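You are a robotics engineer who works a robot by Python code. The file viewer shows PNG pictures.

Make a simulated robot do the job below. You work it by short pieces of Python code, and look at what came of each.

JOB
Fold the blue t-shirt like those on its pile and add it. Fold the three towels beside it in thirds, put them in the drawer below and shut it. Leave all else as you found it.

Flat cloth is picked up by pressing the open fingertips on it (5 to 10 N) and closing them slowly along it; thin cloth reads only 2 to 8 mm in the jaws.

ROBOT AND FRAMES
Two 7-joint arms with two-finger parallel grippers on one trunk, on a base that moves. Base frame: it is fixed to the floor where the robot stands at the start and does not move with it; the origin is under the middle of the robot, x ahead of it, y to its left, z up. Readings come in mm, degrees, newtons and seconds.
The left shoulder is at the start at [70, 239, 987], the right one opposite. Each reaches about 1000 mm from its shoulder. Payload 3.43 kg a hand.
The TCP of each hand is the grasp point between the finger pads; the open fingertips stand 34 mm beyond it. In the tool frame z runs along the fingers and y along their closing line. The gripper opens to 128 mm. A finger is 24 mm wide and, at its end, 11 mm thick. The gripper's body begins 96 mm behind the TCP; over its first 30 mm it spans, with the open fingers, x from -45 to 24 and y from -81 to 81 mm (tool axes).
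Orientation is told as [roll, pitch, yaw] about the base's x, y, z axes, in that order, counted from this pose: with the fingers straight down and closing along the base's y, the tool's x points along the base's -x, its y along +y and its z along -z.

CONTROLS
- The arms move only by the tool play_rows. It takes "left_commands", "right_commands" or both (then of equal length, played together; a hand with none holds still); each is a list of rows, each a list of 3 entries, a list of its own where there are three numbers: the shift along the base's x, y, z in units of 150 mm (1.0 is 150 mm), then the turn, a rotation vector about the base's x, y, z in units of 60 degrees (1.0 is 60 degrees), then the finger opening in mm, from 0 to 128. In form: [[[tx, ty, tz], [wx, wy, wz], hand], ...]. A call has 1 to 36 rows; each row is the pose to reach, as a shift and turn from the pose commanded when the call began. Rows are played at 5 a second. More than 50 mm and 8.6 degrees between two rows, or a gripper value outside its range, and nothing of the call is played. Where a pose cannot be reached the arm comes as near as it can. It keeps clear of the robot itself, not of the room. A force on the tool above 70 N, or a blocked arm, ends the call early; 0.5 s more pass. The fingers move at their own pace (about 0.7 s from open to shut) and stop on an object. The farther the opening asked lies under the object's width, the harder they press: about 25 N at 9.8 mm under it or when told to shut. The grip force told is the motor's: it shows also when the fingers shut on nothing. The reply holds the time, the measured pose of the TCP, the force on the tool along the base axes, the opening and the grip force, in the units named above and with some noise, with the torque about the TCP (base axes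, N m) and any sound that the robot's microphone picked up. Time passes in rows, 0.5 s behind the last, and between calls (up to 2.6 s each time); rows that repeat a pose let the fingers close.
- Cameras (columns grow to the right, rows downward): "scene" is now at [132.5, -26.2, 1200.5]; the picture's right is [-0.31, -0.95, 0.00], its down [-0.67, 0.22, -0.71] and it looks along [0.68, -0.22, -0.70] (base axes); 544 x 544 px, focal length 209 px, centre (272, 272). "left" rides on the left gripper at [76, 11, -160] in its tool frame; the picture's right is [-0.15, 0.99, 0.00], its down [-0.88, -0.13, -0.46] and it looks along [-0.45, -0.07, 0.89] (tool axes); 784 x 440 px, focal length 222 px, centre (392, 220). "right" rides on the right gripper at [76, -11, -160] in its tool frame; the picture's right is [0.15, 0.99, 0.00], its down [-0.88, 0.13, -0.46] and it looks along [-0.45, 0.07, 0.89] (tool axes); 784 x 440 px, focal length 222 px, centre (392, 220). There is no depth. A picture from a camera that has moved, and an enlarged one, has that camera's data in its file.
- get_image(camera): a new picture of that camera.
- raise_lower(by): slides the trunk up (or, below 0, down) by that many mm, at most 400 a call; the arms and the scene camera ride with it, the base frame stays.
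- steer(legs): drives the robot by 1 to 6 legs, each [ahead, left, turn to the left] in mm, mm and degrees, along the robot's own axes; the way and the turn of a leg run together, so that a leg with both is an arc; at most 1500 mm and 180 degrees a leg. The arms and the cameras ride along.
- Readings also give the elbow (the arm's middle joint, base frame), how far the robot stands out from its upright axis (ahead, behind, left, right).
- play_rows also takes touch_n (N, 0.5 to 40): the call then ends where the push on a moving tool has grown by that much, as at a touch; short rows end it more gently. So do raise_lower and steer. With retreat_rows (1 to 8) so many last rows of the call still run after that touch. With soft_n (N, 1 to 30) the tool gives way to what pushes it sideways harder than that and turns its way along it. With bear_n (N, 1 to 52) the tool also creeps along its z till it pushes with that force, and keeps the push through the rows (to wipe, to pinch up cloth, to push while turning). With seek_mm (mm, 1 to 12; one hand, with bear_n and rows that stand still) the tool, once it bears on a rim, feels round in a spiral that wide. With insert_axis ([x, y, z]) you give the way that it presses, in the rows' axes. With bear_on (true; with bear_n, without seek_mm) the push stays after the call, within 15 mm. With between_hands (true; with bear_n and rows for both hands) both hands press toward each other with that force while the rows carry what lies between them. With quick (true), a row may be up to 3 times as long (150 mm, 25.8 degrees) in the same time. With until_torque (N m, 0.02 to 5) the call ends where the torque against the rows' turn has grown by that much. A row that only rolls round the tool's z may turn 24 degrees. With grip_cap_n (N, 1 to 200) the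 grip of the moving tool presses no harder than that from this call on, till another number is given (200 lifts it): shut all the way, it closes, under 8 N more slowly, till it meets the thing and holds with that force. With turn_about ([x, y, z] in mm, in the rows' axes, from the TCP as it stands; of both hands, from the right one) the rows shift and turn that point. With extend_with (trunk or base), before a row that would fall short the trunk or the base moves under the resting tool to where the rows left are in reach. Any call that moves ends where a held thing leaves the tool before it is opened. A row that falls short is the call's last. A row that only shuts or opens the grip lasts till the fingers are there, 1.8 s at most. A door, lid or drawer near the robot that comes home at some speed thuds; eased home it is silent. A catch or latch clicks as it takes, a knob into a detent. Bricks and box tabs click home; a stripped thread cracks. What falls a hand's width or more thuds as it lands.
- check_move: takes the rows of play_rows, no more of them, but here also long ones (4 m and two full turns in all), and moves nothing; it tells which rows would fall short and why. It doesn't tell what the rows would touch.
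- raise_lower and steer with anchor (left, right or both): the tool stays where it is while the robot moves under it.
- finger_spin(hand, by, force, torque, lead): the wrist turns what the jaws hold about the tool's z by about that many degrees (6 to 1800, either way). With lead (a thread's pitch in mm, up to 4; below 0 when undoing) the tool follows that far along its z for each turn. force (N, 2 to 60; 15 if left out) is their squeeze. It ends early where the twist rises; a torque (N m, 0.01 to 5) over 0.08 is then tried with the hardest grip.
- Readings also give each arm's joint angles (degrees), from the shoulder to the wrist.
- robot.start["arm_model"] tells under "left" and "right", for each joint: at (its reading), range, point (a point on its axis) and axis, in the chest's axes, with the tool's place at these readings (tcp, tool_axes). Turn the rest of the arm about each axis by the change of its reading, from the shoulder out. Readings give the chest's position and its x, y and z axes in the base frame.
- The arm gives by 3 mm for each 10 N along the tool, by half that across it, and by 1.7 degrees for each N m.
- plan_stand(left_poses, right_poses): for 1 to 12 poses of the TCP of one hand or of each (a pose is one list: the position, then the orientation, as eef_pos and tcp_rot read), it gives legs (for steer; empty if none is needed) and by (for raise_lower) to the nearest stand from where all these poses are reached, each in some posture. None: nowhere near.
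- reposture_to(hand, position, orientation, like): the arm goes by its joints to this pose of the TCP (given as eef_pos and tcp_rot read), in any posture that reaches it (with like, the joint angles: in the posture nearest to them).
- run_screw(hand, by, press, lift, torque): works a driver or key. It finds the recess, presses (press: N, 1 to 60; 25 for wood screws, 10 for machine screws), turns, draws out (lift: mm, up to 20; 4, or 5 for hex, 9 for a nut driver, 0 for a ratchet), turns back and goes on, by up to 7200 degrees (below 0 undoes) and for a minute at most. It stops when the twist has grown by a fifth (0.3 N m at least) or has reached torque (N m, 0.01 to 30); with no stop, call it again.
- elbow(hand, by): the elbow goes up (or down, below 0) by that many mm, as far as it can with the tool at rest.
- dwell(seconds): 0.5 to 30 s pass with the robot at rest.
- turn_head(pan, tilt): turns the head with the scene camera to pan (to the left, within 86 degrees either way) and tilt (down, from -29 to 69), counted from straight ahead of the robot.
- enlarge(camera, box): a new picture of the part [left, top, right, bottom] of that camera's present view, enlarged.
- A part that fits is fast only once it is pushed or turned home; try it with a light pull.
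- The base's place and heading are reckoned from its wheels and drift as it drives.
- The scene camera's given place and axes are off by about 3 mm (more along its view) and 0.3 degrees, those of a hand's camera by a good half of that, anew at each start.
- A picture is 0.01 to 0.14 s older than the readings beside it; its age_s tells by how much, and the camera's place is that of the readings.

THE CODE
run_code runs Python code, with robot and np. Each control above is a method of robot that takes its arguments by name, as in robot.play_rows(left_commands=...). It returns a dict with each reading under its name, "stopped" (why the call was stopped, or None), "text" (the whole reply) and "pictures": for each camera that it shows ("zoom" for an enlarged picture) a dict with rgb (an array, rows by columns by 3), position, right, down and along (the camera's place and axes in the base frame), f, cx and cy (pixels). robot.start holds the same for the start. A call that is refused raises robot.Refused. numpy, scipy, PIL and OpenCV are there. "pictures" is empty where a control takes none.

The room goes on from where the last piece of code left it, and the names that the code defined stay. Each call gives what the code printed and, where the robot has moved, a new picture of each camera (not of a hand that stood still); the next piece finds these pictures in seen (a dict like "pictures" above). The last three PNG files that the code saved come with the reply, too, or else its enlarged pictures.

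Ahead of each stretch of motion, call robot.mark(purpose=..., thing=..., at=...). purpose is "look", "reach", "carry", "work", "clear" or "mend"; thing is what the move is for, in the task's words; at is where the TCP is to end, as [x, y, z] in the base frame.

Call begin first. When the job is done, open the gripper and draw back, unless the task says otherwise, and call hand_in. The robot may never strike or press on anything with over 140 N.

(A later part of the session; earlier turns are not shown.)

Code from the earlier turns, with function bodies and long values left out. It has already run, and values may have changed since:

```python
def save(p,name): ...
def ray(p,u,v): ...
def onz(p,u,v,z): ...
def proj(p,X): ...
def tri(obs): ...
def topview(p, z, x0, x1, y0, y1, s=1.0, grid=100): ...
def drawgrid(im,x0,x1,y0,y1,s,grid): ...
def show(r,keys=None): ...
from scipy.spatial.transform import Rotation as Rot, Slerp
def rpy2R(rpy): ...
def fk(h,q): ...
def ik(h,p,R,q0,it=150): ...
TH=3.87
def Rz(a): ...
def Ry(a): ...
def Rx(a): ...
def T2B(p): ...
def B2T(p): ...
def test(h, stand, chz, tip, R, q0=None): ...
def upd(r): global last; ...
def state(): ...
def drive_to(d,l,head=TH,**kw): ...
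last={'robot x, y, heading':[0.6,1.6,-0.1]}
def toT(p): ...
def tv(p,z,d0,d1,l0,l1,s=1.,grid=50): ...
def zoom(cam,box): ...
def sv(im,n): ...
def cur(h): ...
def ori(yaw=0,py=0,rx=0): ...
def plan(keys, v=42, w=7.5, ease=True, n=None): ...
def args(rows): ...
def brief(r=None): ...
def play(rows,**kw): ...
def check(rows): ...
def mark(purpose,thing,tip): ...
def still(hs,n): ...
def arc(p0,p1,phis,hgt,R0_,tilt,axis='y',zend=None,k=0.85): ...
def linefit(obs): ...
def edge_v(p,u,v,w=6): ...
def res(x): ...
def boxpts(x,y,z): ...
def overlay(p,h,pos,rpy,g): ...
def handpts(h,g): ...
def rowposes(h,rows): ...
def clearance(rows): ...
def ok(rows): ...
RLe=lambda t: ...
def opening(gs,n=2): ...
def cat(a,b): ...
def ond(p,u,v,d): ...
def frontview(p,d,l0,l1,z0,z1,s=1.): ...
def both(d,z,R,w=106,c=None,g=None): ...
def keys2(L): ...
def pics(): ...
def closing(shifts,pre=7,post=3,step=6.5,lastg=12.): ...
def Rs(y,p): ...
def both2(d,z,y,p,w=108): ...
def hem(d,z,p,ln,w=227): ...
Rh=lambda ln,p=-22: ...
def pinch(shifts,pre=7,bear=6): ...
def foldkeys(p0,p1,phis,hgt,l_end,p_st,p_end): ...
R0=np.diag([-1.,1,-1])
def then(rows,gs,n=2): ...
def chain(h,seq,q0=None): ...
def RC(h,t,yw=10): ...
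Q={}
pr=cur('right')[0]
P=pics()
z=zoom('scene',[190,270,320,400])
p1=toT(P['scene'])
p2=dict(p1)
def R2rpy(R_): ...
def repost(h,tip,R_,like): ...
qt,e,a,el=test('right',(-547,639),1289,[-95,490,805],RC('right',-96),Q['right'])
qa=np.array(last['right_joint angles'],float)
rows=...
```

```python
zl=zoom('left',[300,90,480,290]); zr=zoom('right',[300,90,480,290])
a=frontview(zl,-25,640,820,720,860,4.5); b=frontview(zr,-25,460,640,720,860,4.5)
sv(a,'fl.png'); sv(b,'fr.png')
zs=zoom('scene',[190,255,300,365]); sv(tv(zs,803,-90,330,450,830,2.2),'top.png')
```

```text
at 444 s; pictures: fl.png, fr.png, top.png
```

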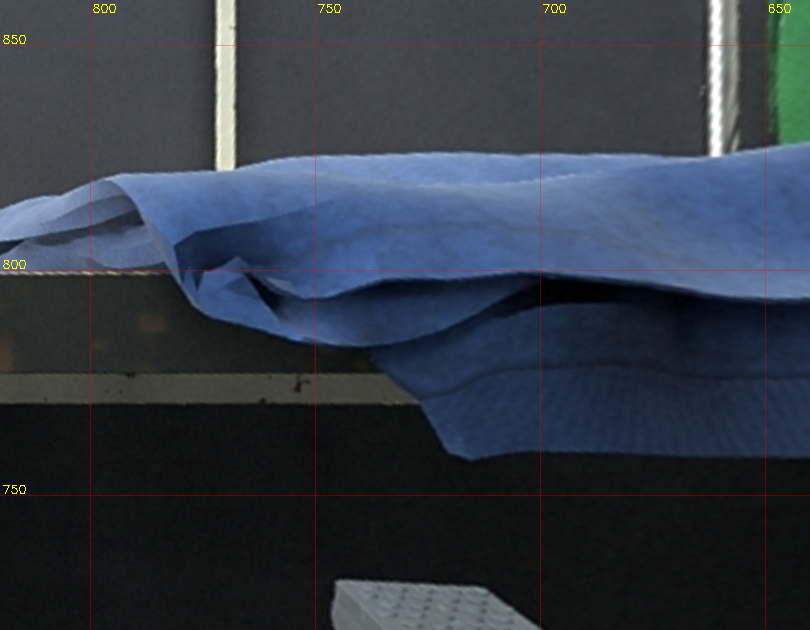

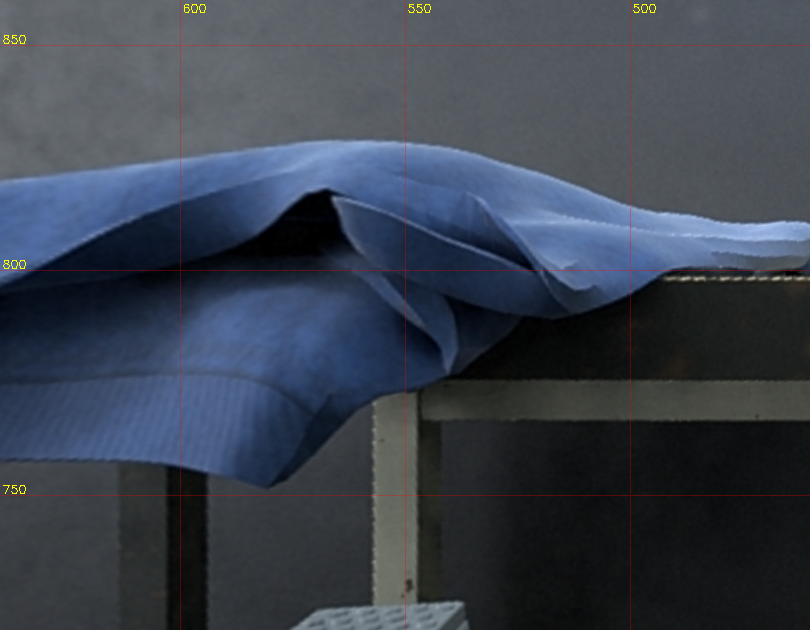

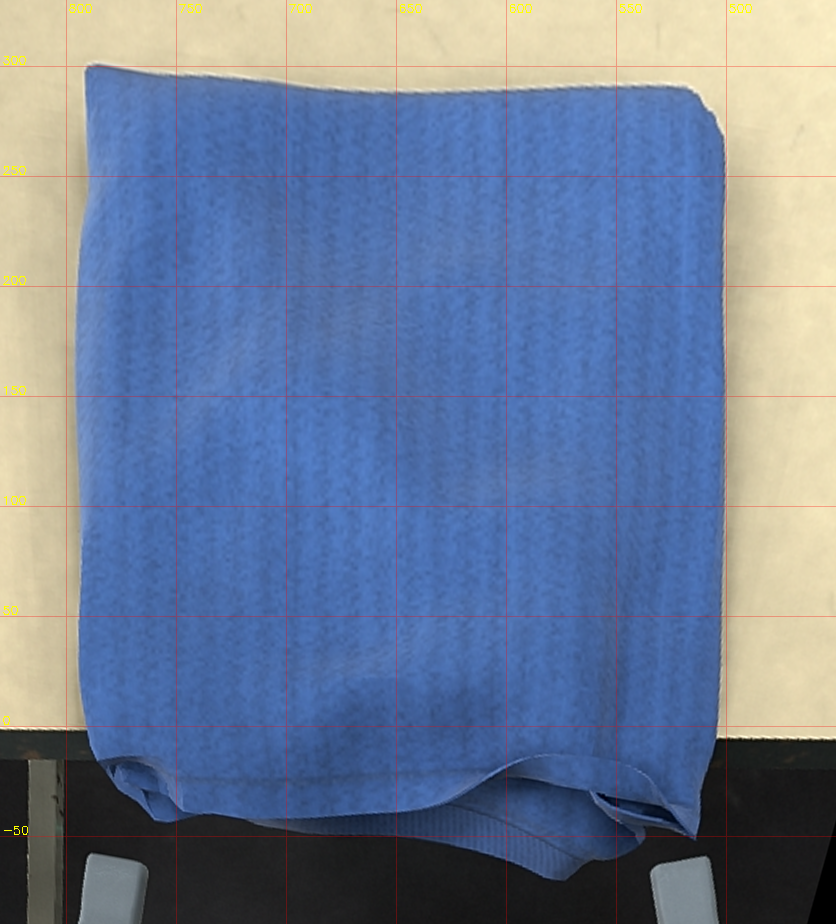

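```python
mark('reach','blue t-shirt',[-7,738,806])
rows=plan({'left':[([-45,744,795],None,102),([-12,738,796],None,100),([-10,738,805],RC('left',-95),62),([-7.5,738,815],RC('left',-93),32)],
           'right':[([-45,538,792],None,102),([-14,545,793],None,100),([-12,545,805],RC('right',-95),62),([-9.5,545,815],RC('right',-93),32)]},v=9,w=3)
print(len(rows['left']),[round(x[2]) for x in rows['left']])
rows1=plan({'left':[([-45,744,795],None,102),([-12,738,796],None,100)],'right':[([-45,538,792],None,102),([-14,545,793],None,100)]},v=22)
if ok(rows1):
    r=play(rows1)
    rows=plan({'left':[([-10,738,805],RC('left',-95),62),([-7.5,738,815],RC('left',-93),32)],
           'right':[([-12,545,805],RC('right',-95),62),([-9.5,545,815],RC('right',-93),32)]},n=6)
    if ok(rows): r=play(rows)
zl=zoom('left',[300,110,480,290]); zr=zoom('right',[300,110,480,290])
save(zl,'zl.png'); save(zr,'zr.png')
zs=zoom('scene',[190,300,300,380]); save(zs,'zs.png')
```

```text
13 [104, 103, 103, 102, 102, 102, 101, 101, 100, 75, 54, 39, 32]
5 rows: every row is in reach
  left max d -4.0 min z 695.0 body min z 695.0 post [np.float64(869.0)]
  right max d -6.0 min z 691.0 body min z 691.0 post [np.float64(744.0)]
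t 445.5 stopped None chest z 1288.7 base [-546.6  639.3] 0.0
  left tip [-12.1 738.  796.2] rpy [  95.8    0.8 -100.2] F [-0.1  0.8 -1.5] open 101.0 gf 0.0 q [22, 32, -92, 97, -80, -76, 26]
  right tip [-14.2 545.  792.8] rpy [-95.7   1.   99.7] F [-1.7  2.9  4.1] open 101.0 gf 0.0 q [35, 28, -112, 96, -70, -90, 29]
   left joints allow a turn about the tool's z of : [200.0, -140.0]
   right joints allow a turn about the tool's z of : [140.0, -210.0]
   stops so far : 1
6 rows: every row is in reach
  left max d -4.0 min z 699.0 body min z 699.0 post [np.float64(869.0)]
  right max d -6.0 min z 696.0 body min z 696.0 post [np.float64(744.0)]
t 447.1 stopped None chest z 1289.3 base [-546.6  639.3] 0.0
  left tip [ -7.3 737.7 814.5] rpy [ 93.2   0.8 -99.8] F [ 0.1  0.5 -1.9] open 32.8 gf 0.1 q [23, 34, -91, 102, -75, -75, 21]
  right tip [ -9.  545.  814.6] rpy [-93.2   0.6 100.2] F [-1.4  3.2  3.3] open 32.0 gf 0.2 q [36, 30, -111, 102, -67, -88, 25]
   left joints allow a turn about the tool's z of : [200.0, -150.0]
   right joints allow a turn about the tool's z of : [150.0, -210.0]
   stops so far : 1
at 447 s; pictures: scene, right, left, zl.png, zr.png, zs.png
```

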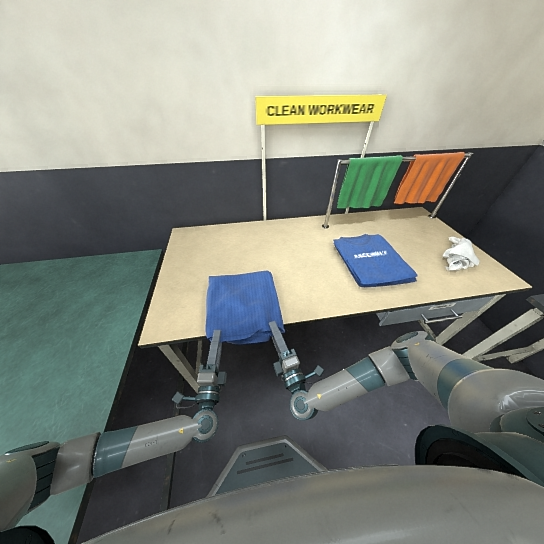

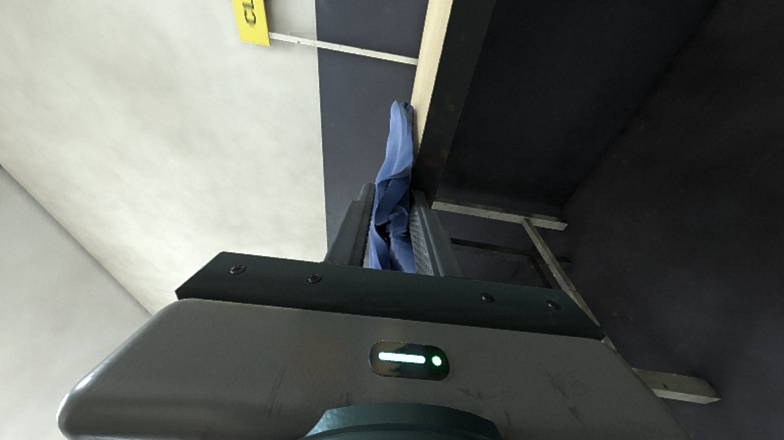

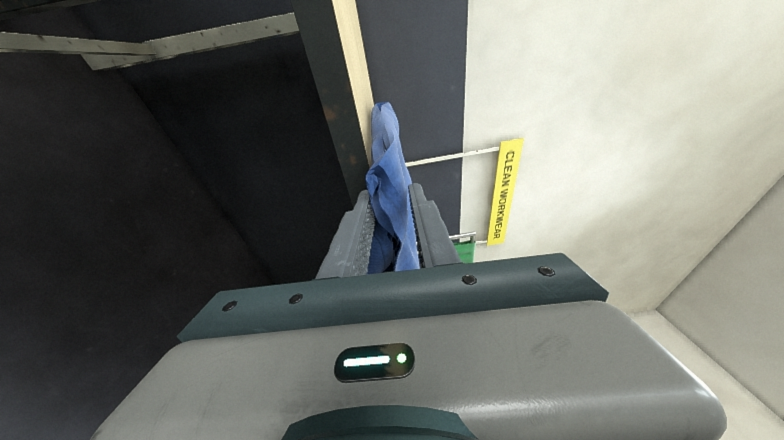

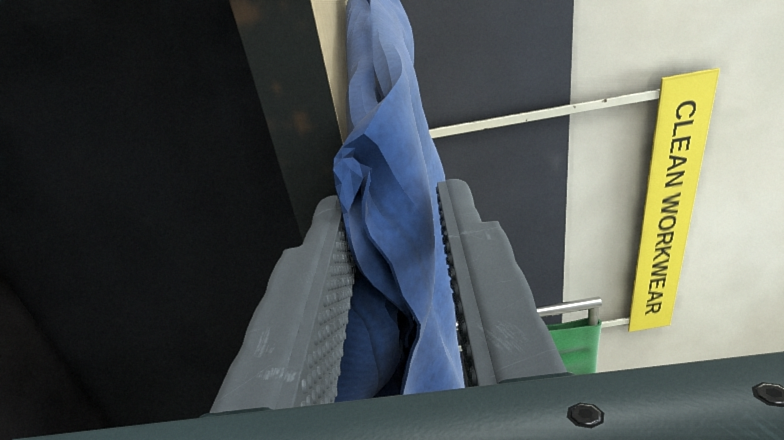

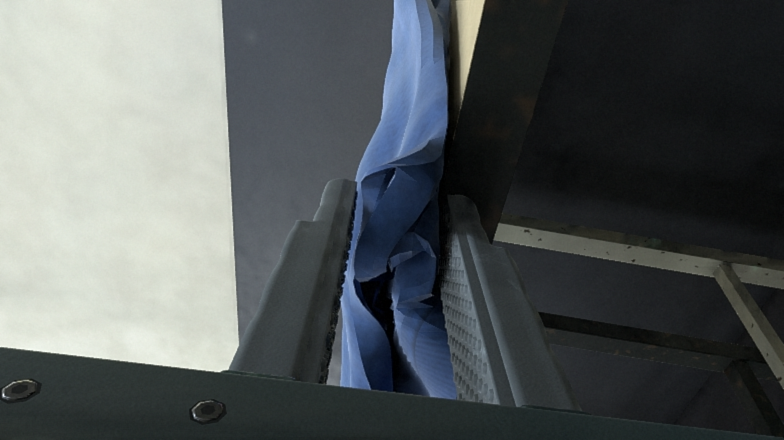

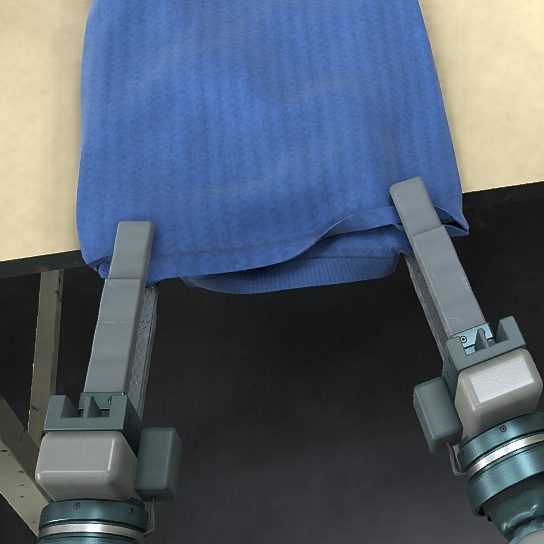

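```python
rows=plan({'left':[([-5.5,738,810],RC('left',-91),18),([-5,738,807],RC('left',-90),0)],
           'right':[([-7,545,810],RC('right',-91),18),([-6.5,545,807],RC('right',-90),0)]},n=2,ease=False)
rows['left'][0][2]=rows['right'][0][2]=20.
rows=then(rows,0,2)
r=play(rows)
zp=zoom('scene',[320,210,430,320]); sv(tv(zp,833,60,520,-200,200,2),'pile.png')
zt=zoom('scene',[320,110,490,280]); save(zt,'zt.png')
zd=zoom('scene',[365,230,535,400]); save(zd,'zd.png')
```

```text
t 448.3 stopped None chest z 1289.0 base [-546.6  639.3] 0.0
  left tip [ -5.1 738.2 807.6] rpy [ 89.7  -0.1 -99.8] F [-0.4  0.5 -0.8] open 5.5 gf 24.7 q [23, 34, -91, 104, -71, -74, 20]
  right tip [ -6.4 545.1 806.8] rpy [-90.   -0.1 100.1] F [-1.8  2.1  4. ] open 7.4 gf 10.3 q [37, 30, -111, 103, -64, -88, 25]
   left_mean force : [-0.33, 0.39, -0.95]
   right_mean force : [-1.86, 2.41, 4.04]
   left joints allow a turn about the tool's z of : [210.0, -150.0]
   right joints allow a turn about the tool's z of : [150.0, -210.0]
   stops so far : 1
at 448 s; pictures: scene, right, left, pile.png, zt.png, zd.png
```

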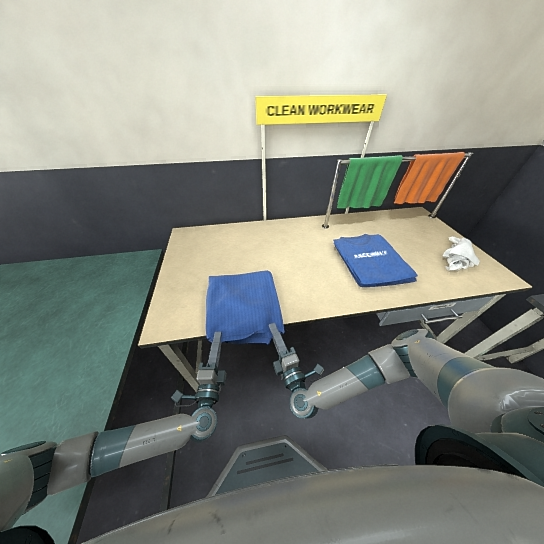

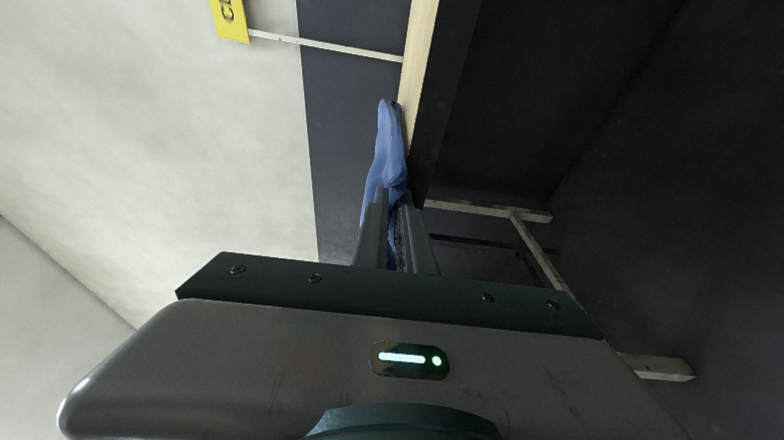

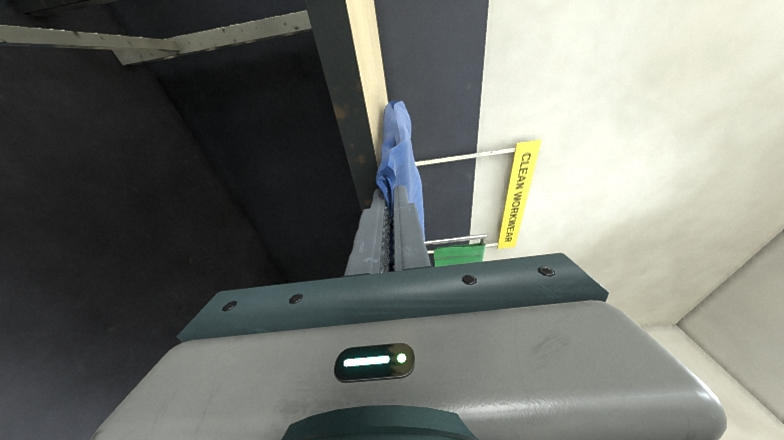

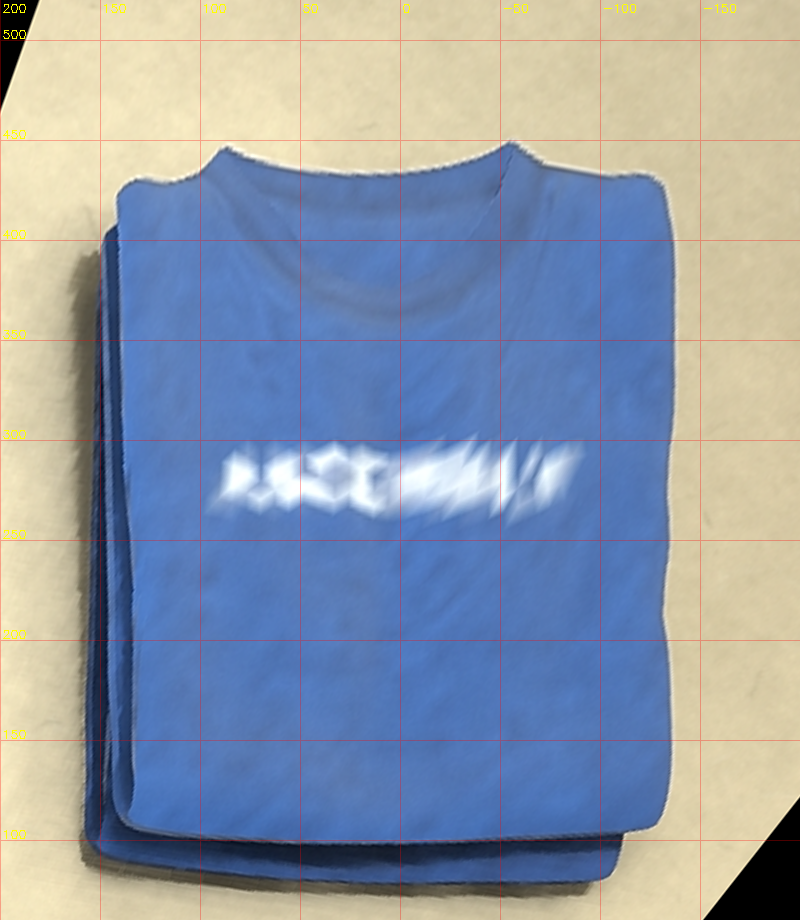

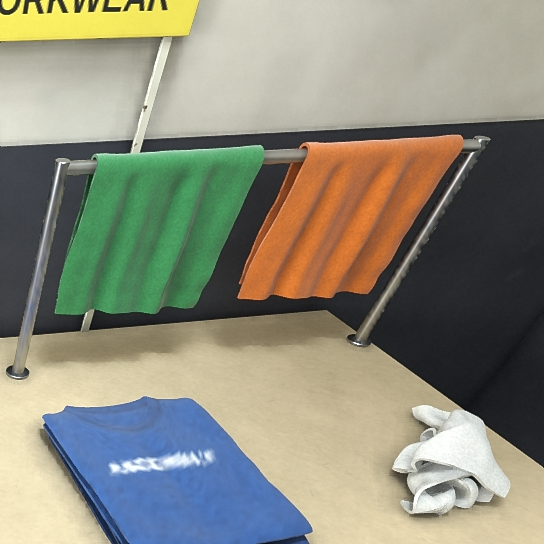

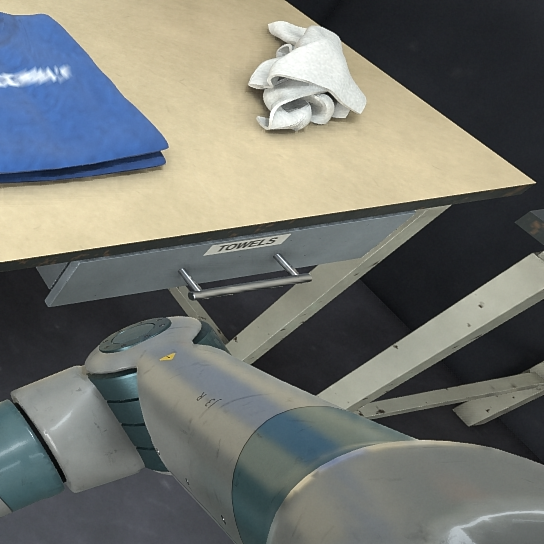

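```python
for chz in (1290,1360,1430):
  for sd in (-230,-280,-330):
    q=np.array([110,35,-100,108,80,-68,-17.]);out=[]
    for tip,t in (([112,96,1165],0),([112,96,1128],0),([200,96,1040],8),([300,96,940],16),([402,96,845],26)):
        q,e,a,el=test('left',(sd,0),chz,tip,RC('left',t),q); out.append((int(e),int(q[3]),int(q[5]),int(q[1])))
    print(chz,sd,out)
rows=plan({h:[([cur(h)[0][0]+1,l,835],RC(h,-85)),([50,l,900],RC(h,-68)),([110,l,1010],RC(h,-42)),([135,l,1100],RC(h,-22)),([135,l,1170],RC(h,-10))] for h,l in (('left',738.5),('right',544.5))},v=34,w=7)
print(ok(rows))
```

```text
1290 -230 [(2, 142, -72, 37), (20, 142, -71, 37), (0, 127, -71, 37), (0, 99, -73, 31), (0, 53, -84, 14)]
1290 -280 [(0, 134, -75, 38), (0, 137, -72, 38), (0, 118, -72, 35), (0, 88, -75, 27), (0, 23, -92, 2)]
1290 -330 [(0, 126, -76, 37), (0, 128, -74, 37), (0, 108, -74, 33), (0, 75, -78, 23), (28, 12, -93, -1)]
1360 -230 [(31, 142, -71, 36), (39, 142, -71, 36), (0, 126, -69, 36), (0, 95, -69, 29), (0, 42, -83, 10)]
1360 -280 [(0, 138, -71, 37), (0, 139, -70, 37), (0, 117, -68, 35), (0, 84, -71, 26), (11, 14, -88, -1)]
1360 -330 [(0, 130, -72, 37), (0, 131, -70, 37), (0, 107, -70, 33), (0, 71, -74, 21), (44, 7, -88, -3)]
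1430 -230 [(42, 142, -71, 35), (40, 142, -72, 35), (0, 123, -66, 36), (0, 90, -65, 27), (0, 15, -84, 0)]
1430 -280 [(0, 139, -69, 37), (0, 139, -68, 36), (0, 114, -63, 34), (0, 78, -67, 23), (31, 14, -82, 0)]
1430 -330 [(0, 131, -69, 37), (0, 131, -67, 36), (0, 105, -65, 32), (0, 65, -71, 19), (58, 17, -78, 0)]
15 rows: every row is in reach
  left max d 193.0 min z 749.0 body min z 749.0 post [np.float64(768.0)]
  right max d 193.0 min z 748.0 body min z 748.0 post [np.float64(624.0)]
True
at 448 s; pictures: scene
```

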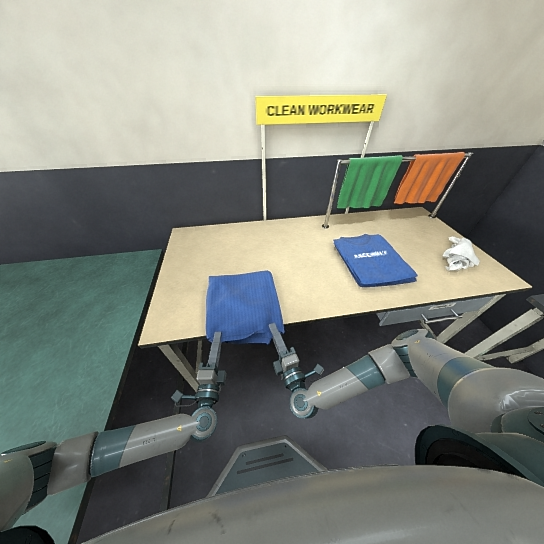

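```python
mark('carry','blue t-shirt',[402,-2,845])
rows=plan({h:[([cur(h)[0][0]+1,l,835],RC(h,-85)),([35,l,905],RC(h,-68)),([60,l,1010],RC(h,-42)),([50,l,1100],RC(h,-20)),([15,l,1170],RC(h,-4))] for h,l in (('left',738.5),('right',544.5))},v=30,w=6.5)
if ok(rows): r=play(rows)
zs=zoom('scene',[160,150,340,330]); save(zs,'zs.png')
```

```text
16 rows: every row is in reach
  left max d 90.0 min z 746.0 body min z 746.0 post [np.float64(818.0)]
  right max d 90.0 min z 746.0 body min z 746.0 post [np.float64(683.0)]
t 452.2 stopped None chest z 1289.6 base [-546.7  639.4] 0.0
  left tip [  15.7  738.5 1169.3] rpy [  4.2 -10.2 -90.8] F [ 0.1 -0.9 -0.9] open 5.5 gf 24.5 q [91, 34, -67, 111, 97, -100, -12]
  right tip [  15.   544.8 1170.4] rpy [-4.2 -9.7 90.8] F [ 0.3  0.1 -1.4] open 7.4 gf 9.9 q [92, 32, -69, 110, 97, -100, -11]
   left joints allow a turn about the tool's z of : [160.0, -180.0]
   right joints allow a turn about the tool's z of : [180.0, -160.0]
   stops so far : 1
at 453 s; pictures: scene, right, left, zs.png
```

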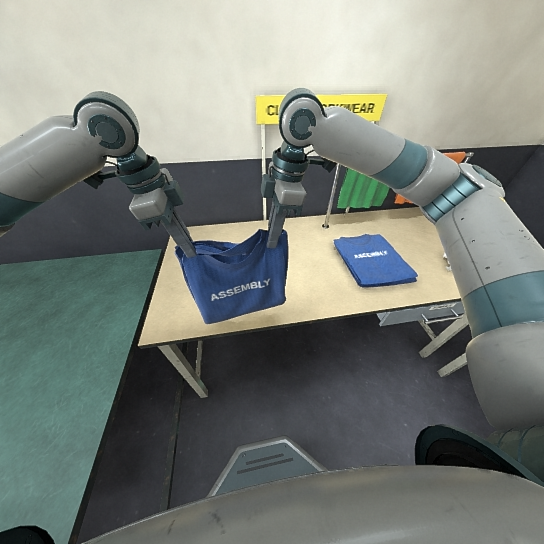

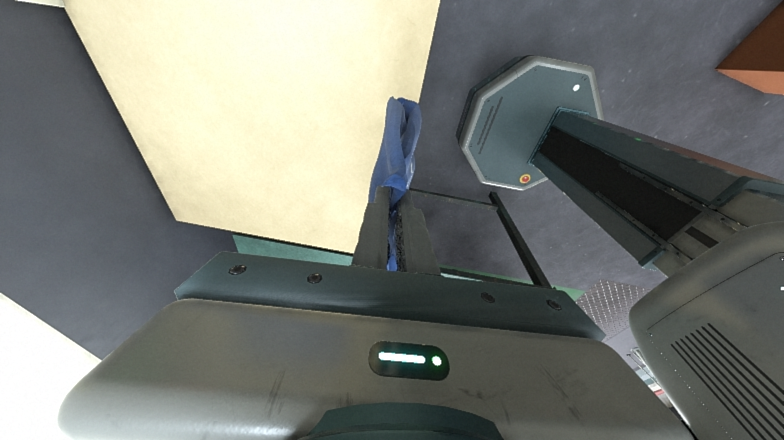

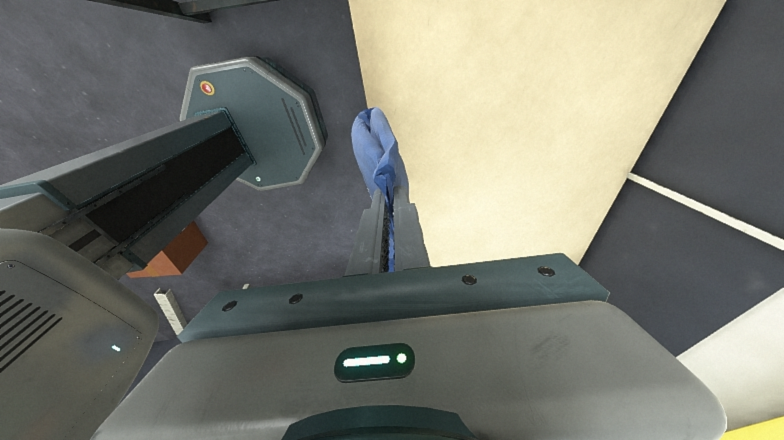

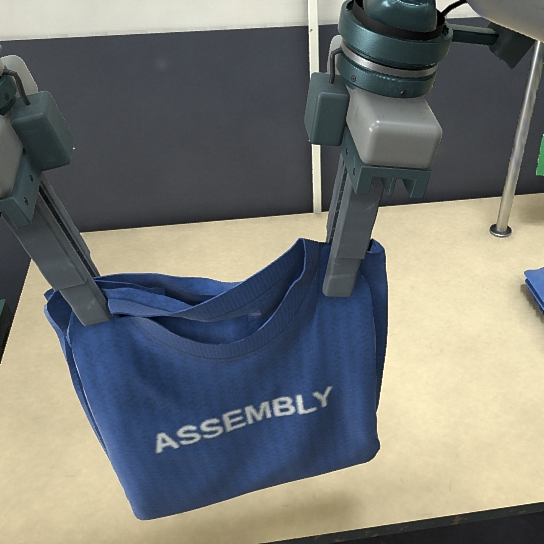

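```python
sv(frontview(zs,12,460,830,830,1260,2),'front.png')
mark('carry','blue t-shirt',[292,-2,1170])
r=drive_to(-272,-4); brief(r)
P=pics()
```

```text
t 457.3 stopped None chest z 1289.6 base [-273.8  -15. ] -0.7
  left tip [ 289.2   81.7 1169.5] rpy [  4.2 -10.  -91.3] F [ 0.  -1.2 -0.2] open 5.5 gf 24.9 q [91, 34, -67, 111, 97, -101, -12]
  right tip [ 287.3 -112.1 1169.5] rpy [-4.1 -9.9 90.4] F [-0.1  0.2 -0.9] open 7.4 gf 9.9 q [92, 32, -69, 110, 98, -100, -11]
   stops so far : 1
at 459 s; pictures: scene, right, left, front.png
```

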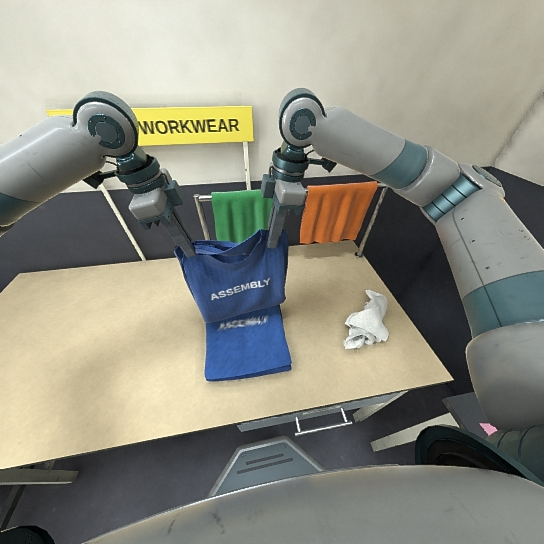

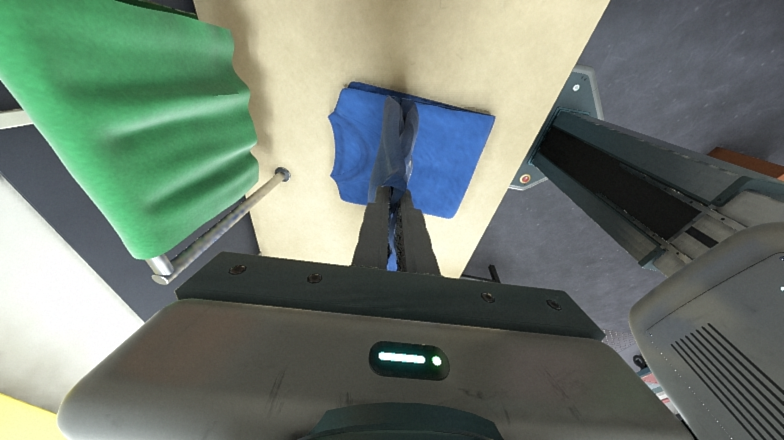

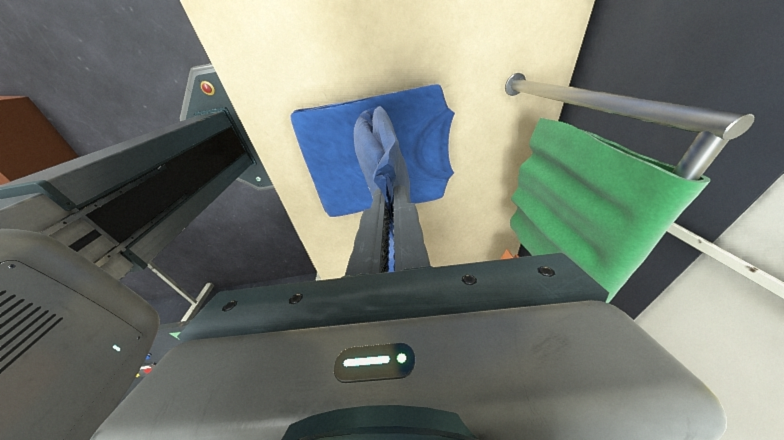

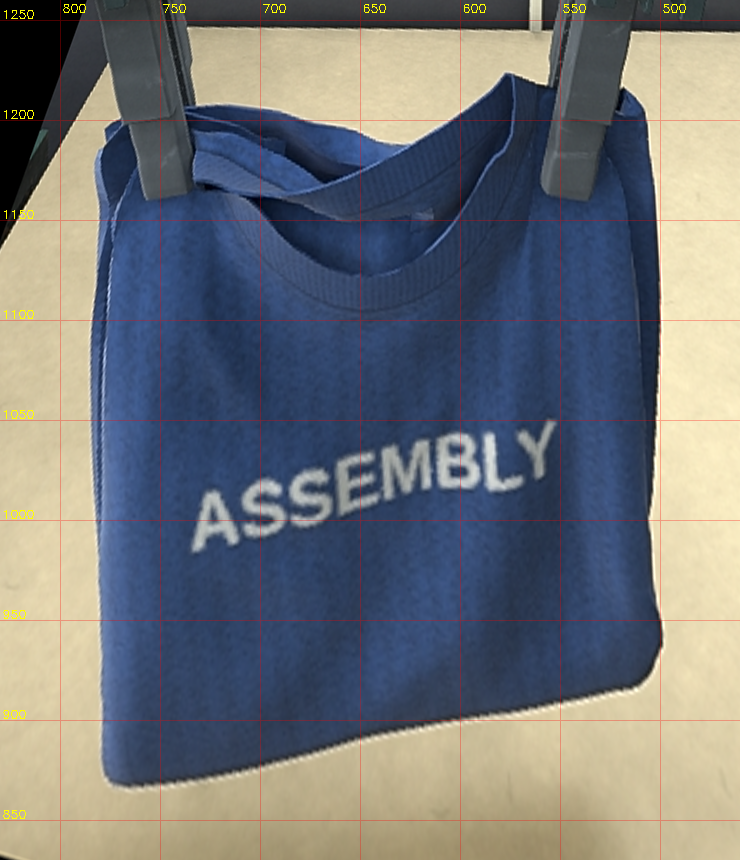

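```python
zl=zoom('left',[270,60,490,230]); zr=zoom('right',[300,60,520,230])
a=tv(zl,833,60,520,-200,200,1.6); b=tv(zr,833,60,520,-200,200,1.6)
from PIL import Image
def hcat(*ims):
    ims=[np.array(i) for i in ims]; h=max(i.shape[0] for i in ims)
    return np.hstack([np.pad(i,((0,h-i.shape[0]),(0,4),(0,0))) for i in ims])
sv(hcat(a,b),'top.png')
zs=zoom('scene',[160,220,330,390]); save(zs,'zs.png')
sv(frontview(zs,286,-200,170,830,1260,2),'front.png')
```

```text
at 459 s; pictures: top.png, zs.png, front.png
```

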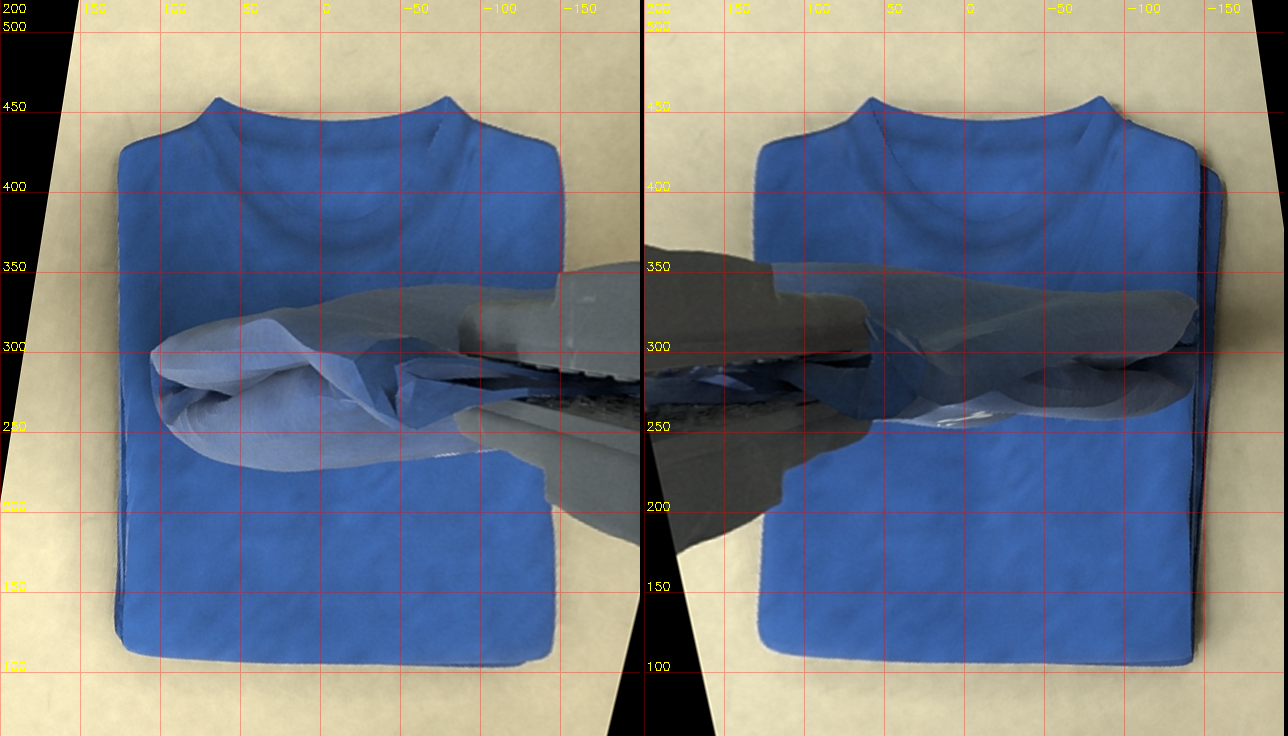

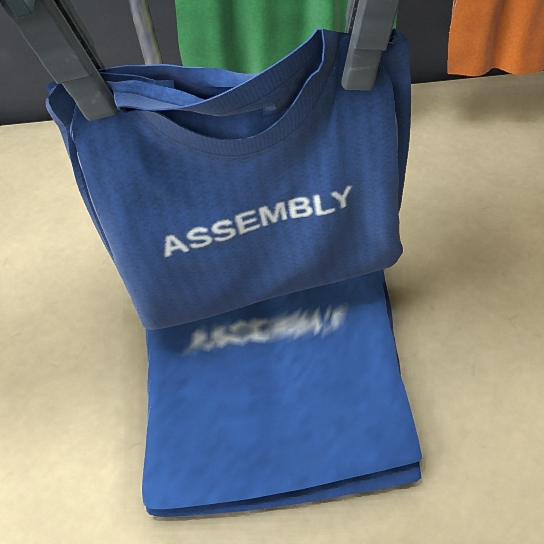

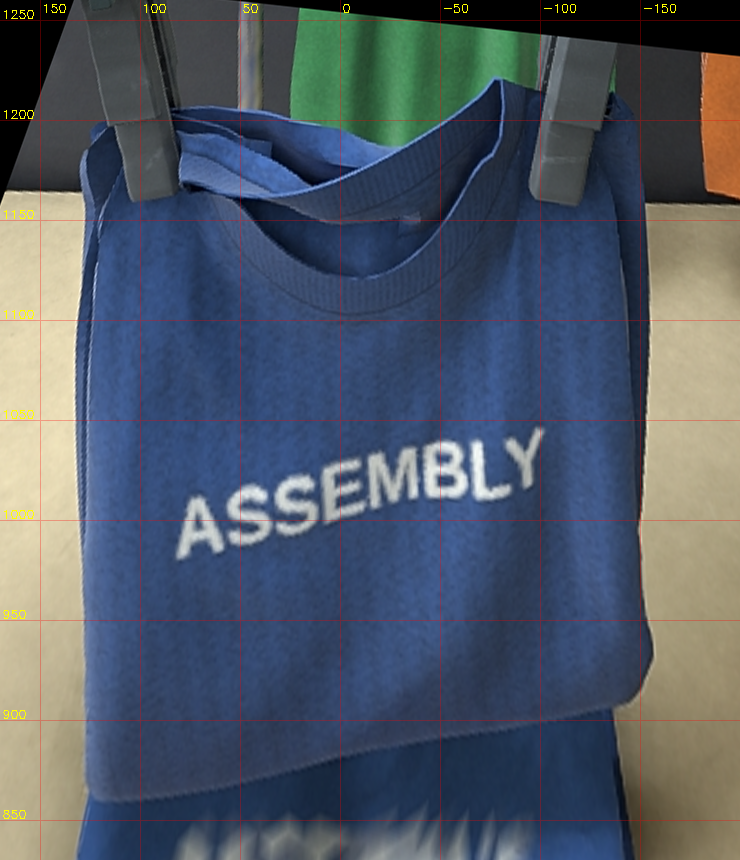

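```python
LL,LR=88.,-106.
rows=plan({'left':[([200,86,1168],RC('left',-2)),([130,LL,1152],RC('left',0)),([116,LL,1132],RC('left',1))],
           'right':[([195,-108,1166],RC('right',-2)),([122,LR,1146],RC('right',0)),([108,LR,1125],RC('right',1))]},v=20)
if ok(rows): r=play(rows)
P=pics()
zl=zoom('left',[270,40,490,230]); zr=zoom('right',[300,40,520,230])
sv(hcat(tv(zl,833,20,300,-200,200,1.6),tv(zr,833,20,300,-200,200,1.6)),'top.png')
```

```text
12 rows: every row is in reach
  left max d 352.0 min z 1130.0 body min z 1222.0 post [np.float64(319.0)]
  right max d 350.0 min z 1123.0 body min z 1215.0 post [np.float64(386.0)]
t 462.8 stopped None chest z 1289.6 base [-274.2  -13.6] -0.7
  left tip [ 115.3   90.9 1132.3] rpy [ -0.8 -10.  -89.7] F [ 0.4 -0.7 -0.5] open 5.5 gf 24.7 q [89, 37, -66, 138, 106, -96, 14]
  right tip [ 107.  -103.2 1126.3] rpy [ 1.  -9.9 89.7] F [ 0.2  0.4 -1.1] open 7.4 gf 9.9 q [90, 34, -68, 138, 104, -95, 16]
   left joints allow a turn about the tool's z of : [190.0, -160.0]
   right joints allow a turn about the tool's z of : [160.0, -190.0]
   stops so far : 1
at 463 s; pictures: scene, right, left, top.png
```

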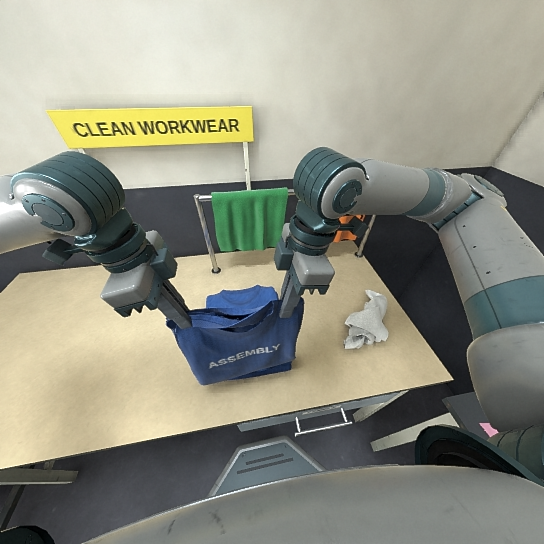

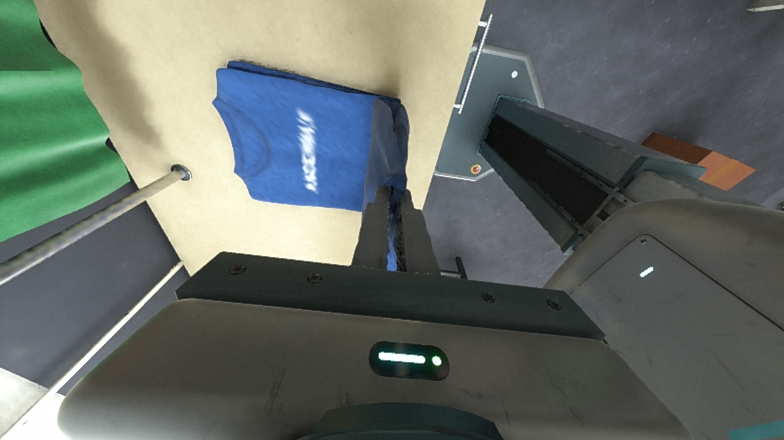

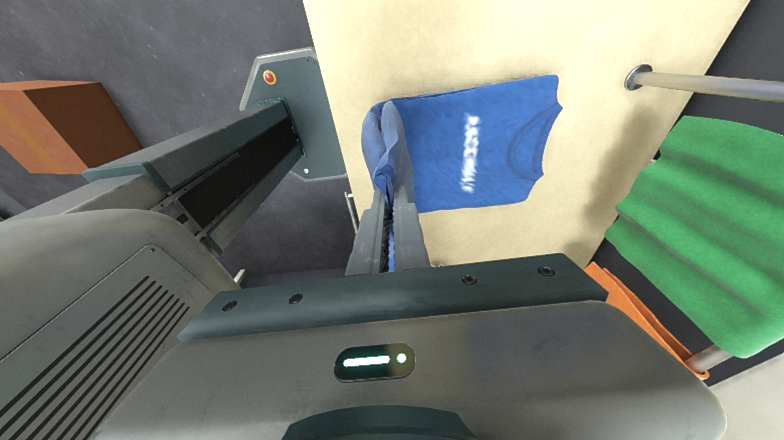

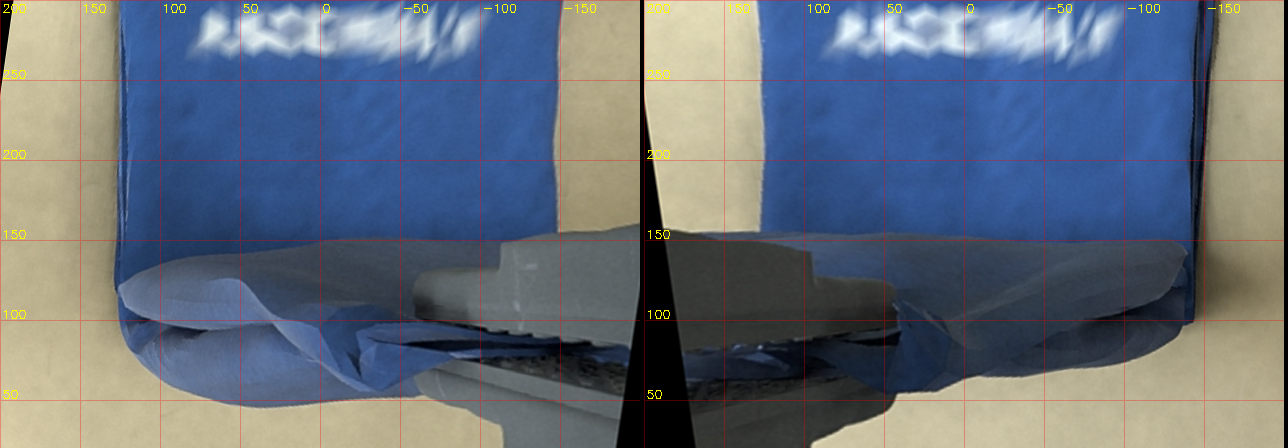

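```python
rows=plan({'left':[([132,LL+1,1112],RC('left',2)),([170,LL+1,1075],RC('left',6)),([248,LL+1,1000],RC('left',12)),([330,LL+1,918],RC('left',19))],
           'right':[([124,LR+1,1104],RC('right',2)),([161,LR+1,1068],RC('right',6)),([238,LR+1,996],RC('right',12)),([320,LR+1,916],RC('right',19))]},v=24)
if ok(rows): r=play(rows)
P=pics()
zs=zoom('scene',[170,250,320,400]); save(zs,'zs.png')
zl=zoom('left',[170,20,490,260]); zr=zoom('right',[300,20,620,260])
sv(hcat(tv(zl,845,40,500,-200,200,1.6),tv(zr,845,40,500,-200,200,1.6)),'top.png')
```

```text
15 rows: every row is in reach
  left max d 468.0 min z 912.0 body min z 998.0 post [np.float64(146.0)]
  right max d 458.0 min z 910.0 body min z 996.0 post [np.float64(255.0)]
t 466.8 stopped None chest z 1289.4 base [-274.2  -13.6] -0.7
  left tip [329.2  87.9 917.4] rpy [-19.2  -9.4 -87. ] F [-0.1 -0.2  0.2] open 5.5 gf 25.1 q [72, 26, -77, 81, 94, -95, -35]
  right tip [ 319.1 -105.9  915.5] rpy [19.3 -9.4 87. ] F [-0.   0.8 -0.6] open 7.4 gf 10.0 q [72, 25, -79, 81, 94, -94, -33]
   left joints allow a turn about the tool's z of : [130.0, -210.0]
   right joints allow a turn about the tool's z of : [210.0, -130.0]
   stops so far : 1
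at 471 s; pictures: scene, right, left, zs.png, top.png
```

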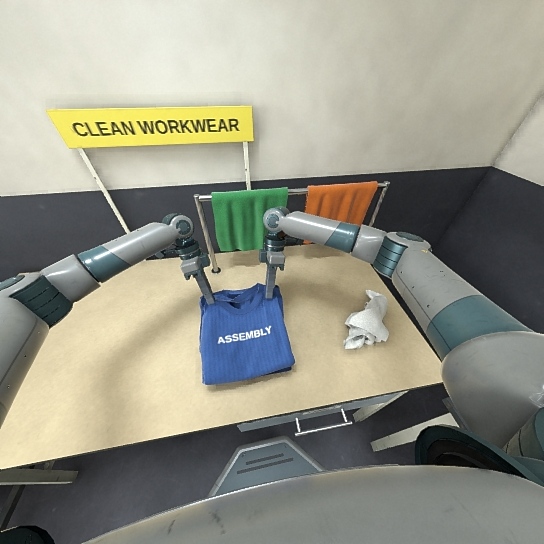

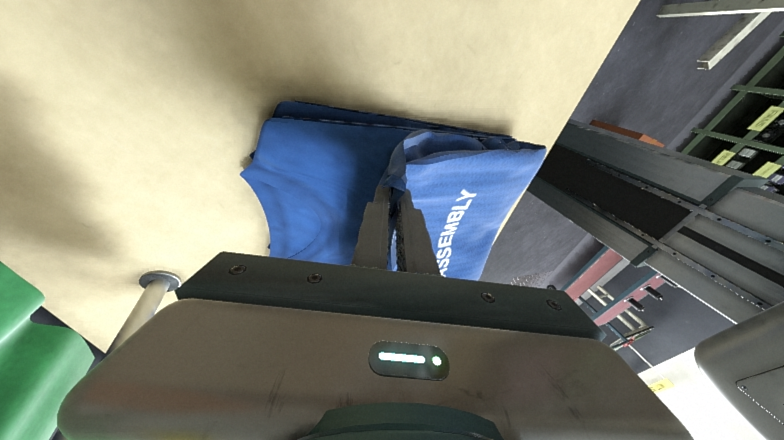

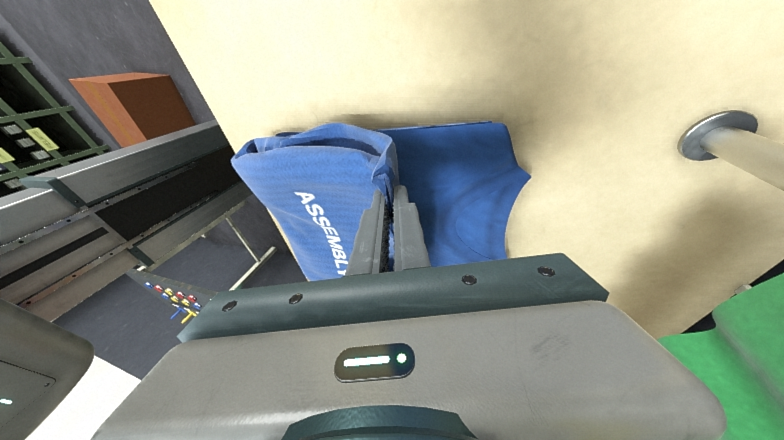

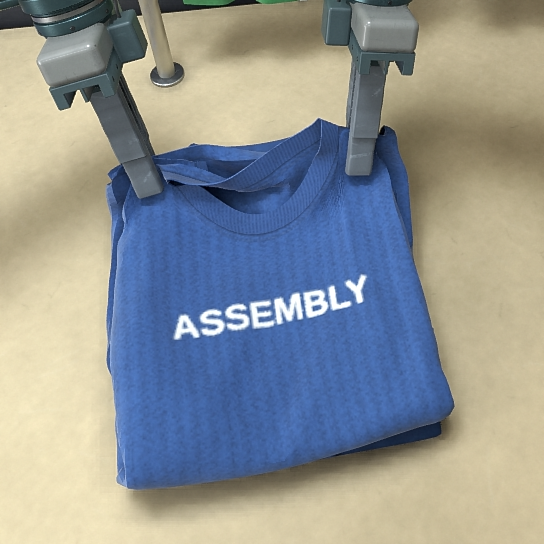

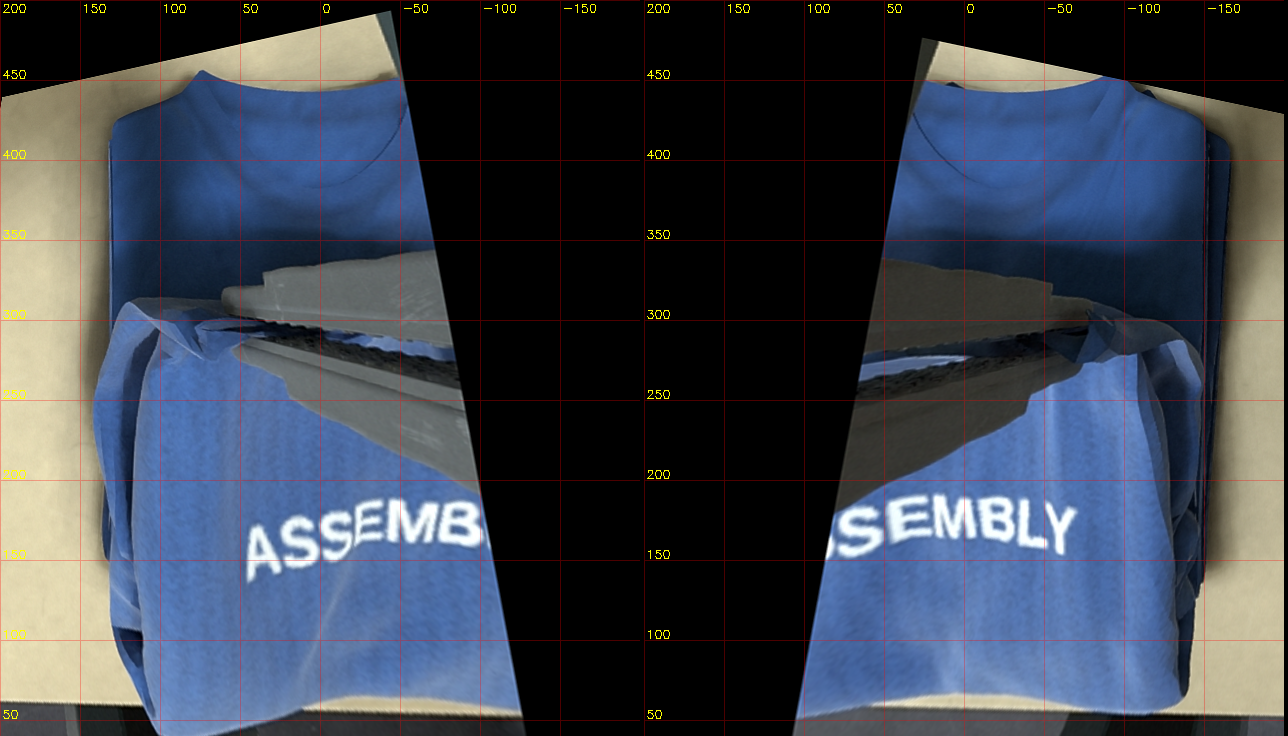

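```python
print(tri([(toT(zs),120,486),(toT(P['left']),232,161)]))
print(tri([(toT(zs),453,406),(toT(P['right']),545,148)]))
print('pile corner',tri([(toT(zs),441,432),(toT(P['right']),513,136)]), onz(toT(zs),441,432,808))
z2=zoom('left',[215,100,415,230]); z3=zoom('right',[370,90,570,220]); save(z2,'z2.png'); save(z3,'z3.png')
```

```text
(array([ 84.9, 116.9, 875.4]), [np.float64(5.77266521254776), np.float64(5.77266521254773)])
(array([  97.7, -143.7,  867.9]), [np.float64(0.5250380154002517), np.float64(0.5250380154003013)])
pile corner (array([  98.6, -139.1,  810.4]), [np.float64(1.88002206297581), np.float64(1.8800220629757975)]) [  99.9 -137.7  808. ]
at 475 s; pictures: z2.png, z3.png
```

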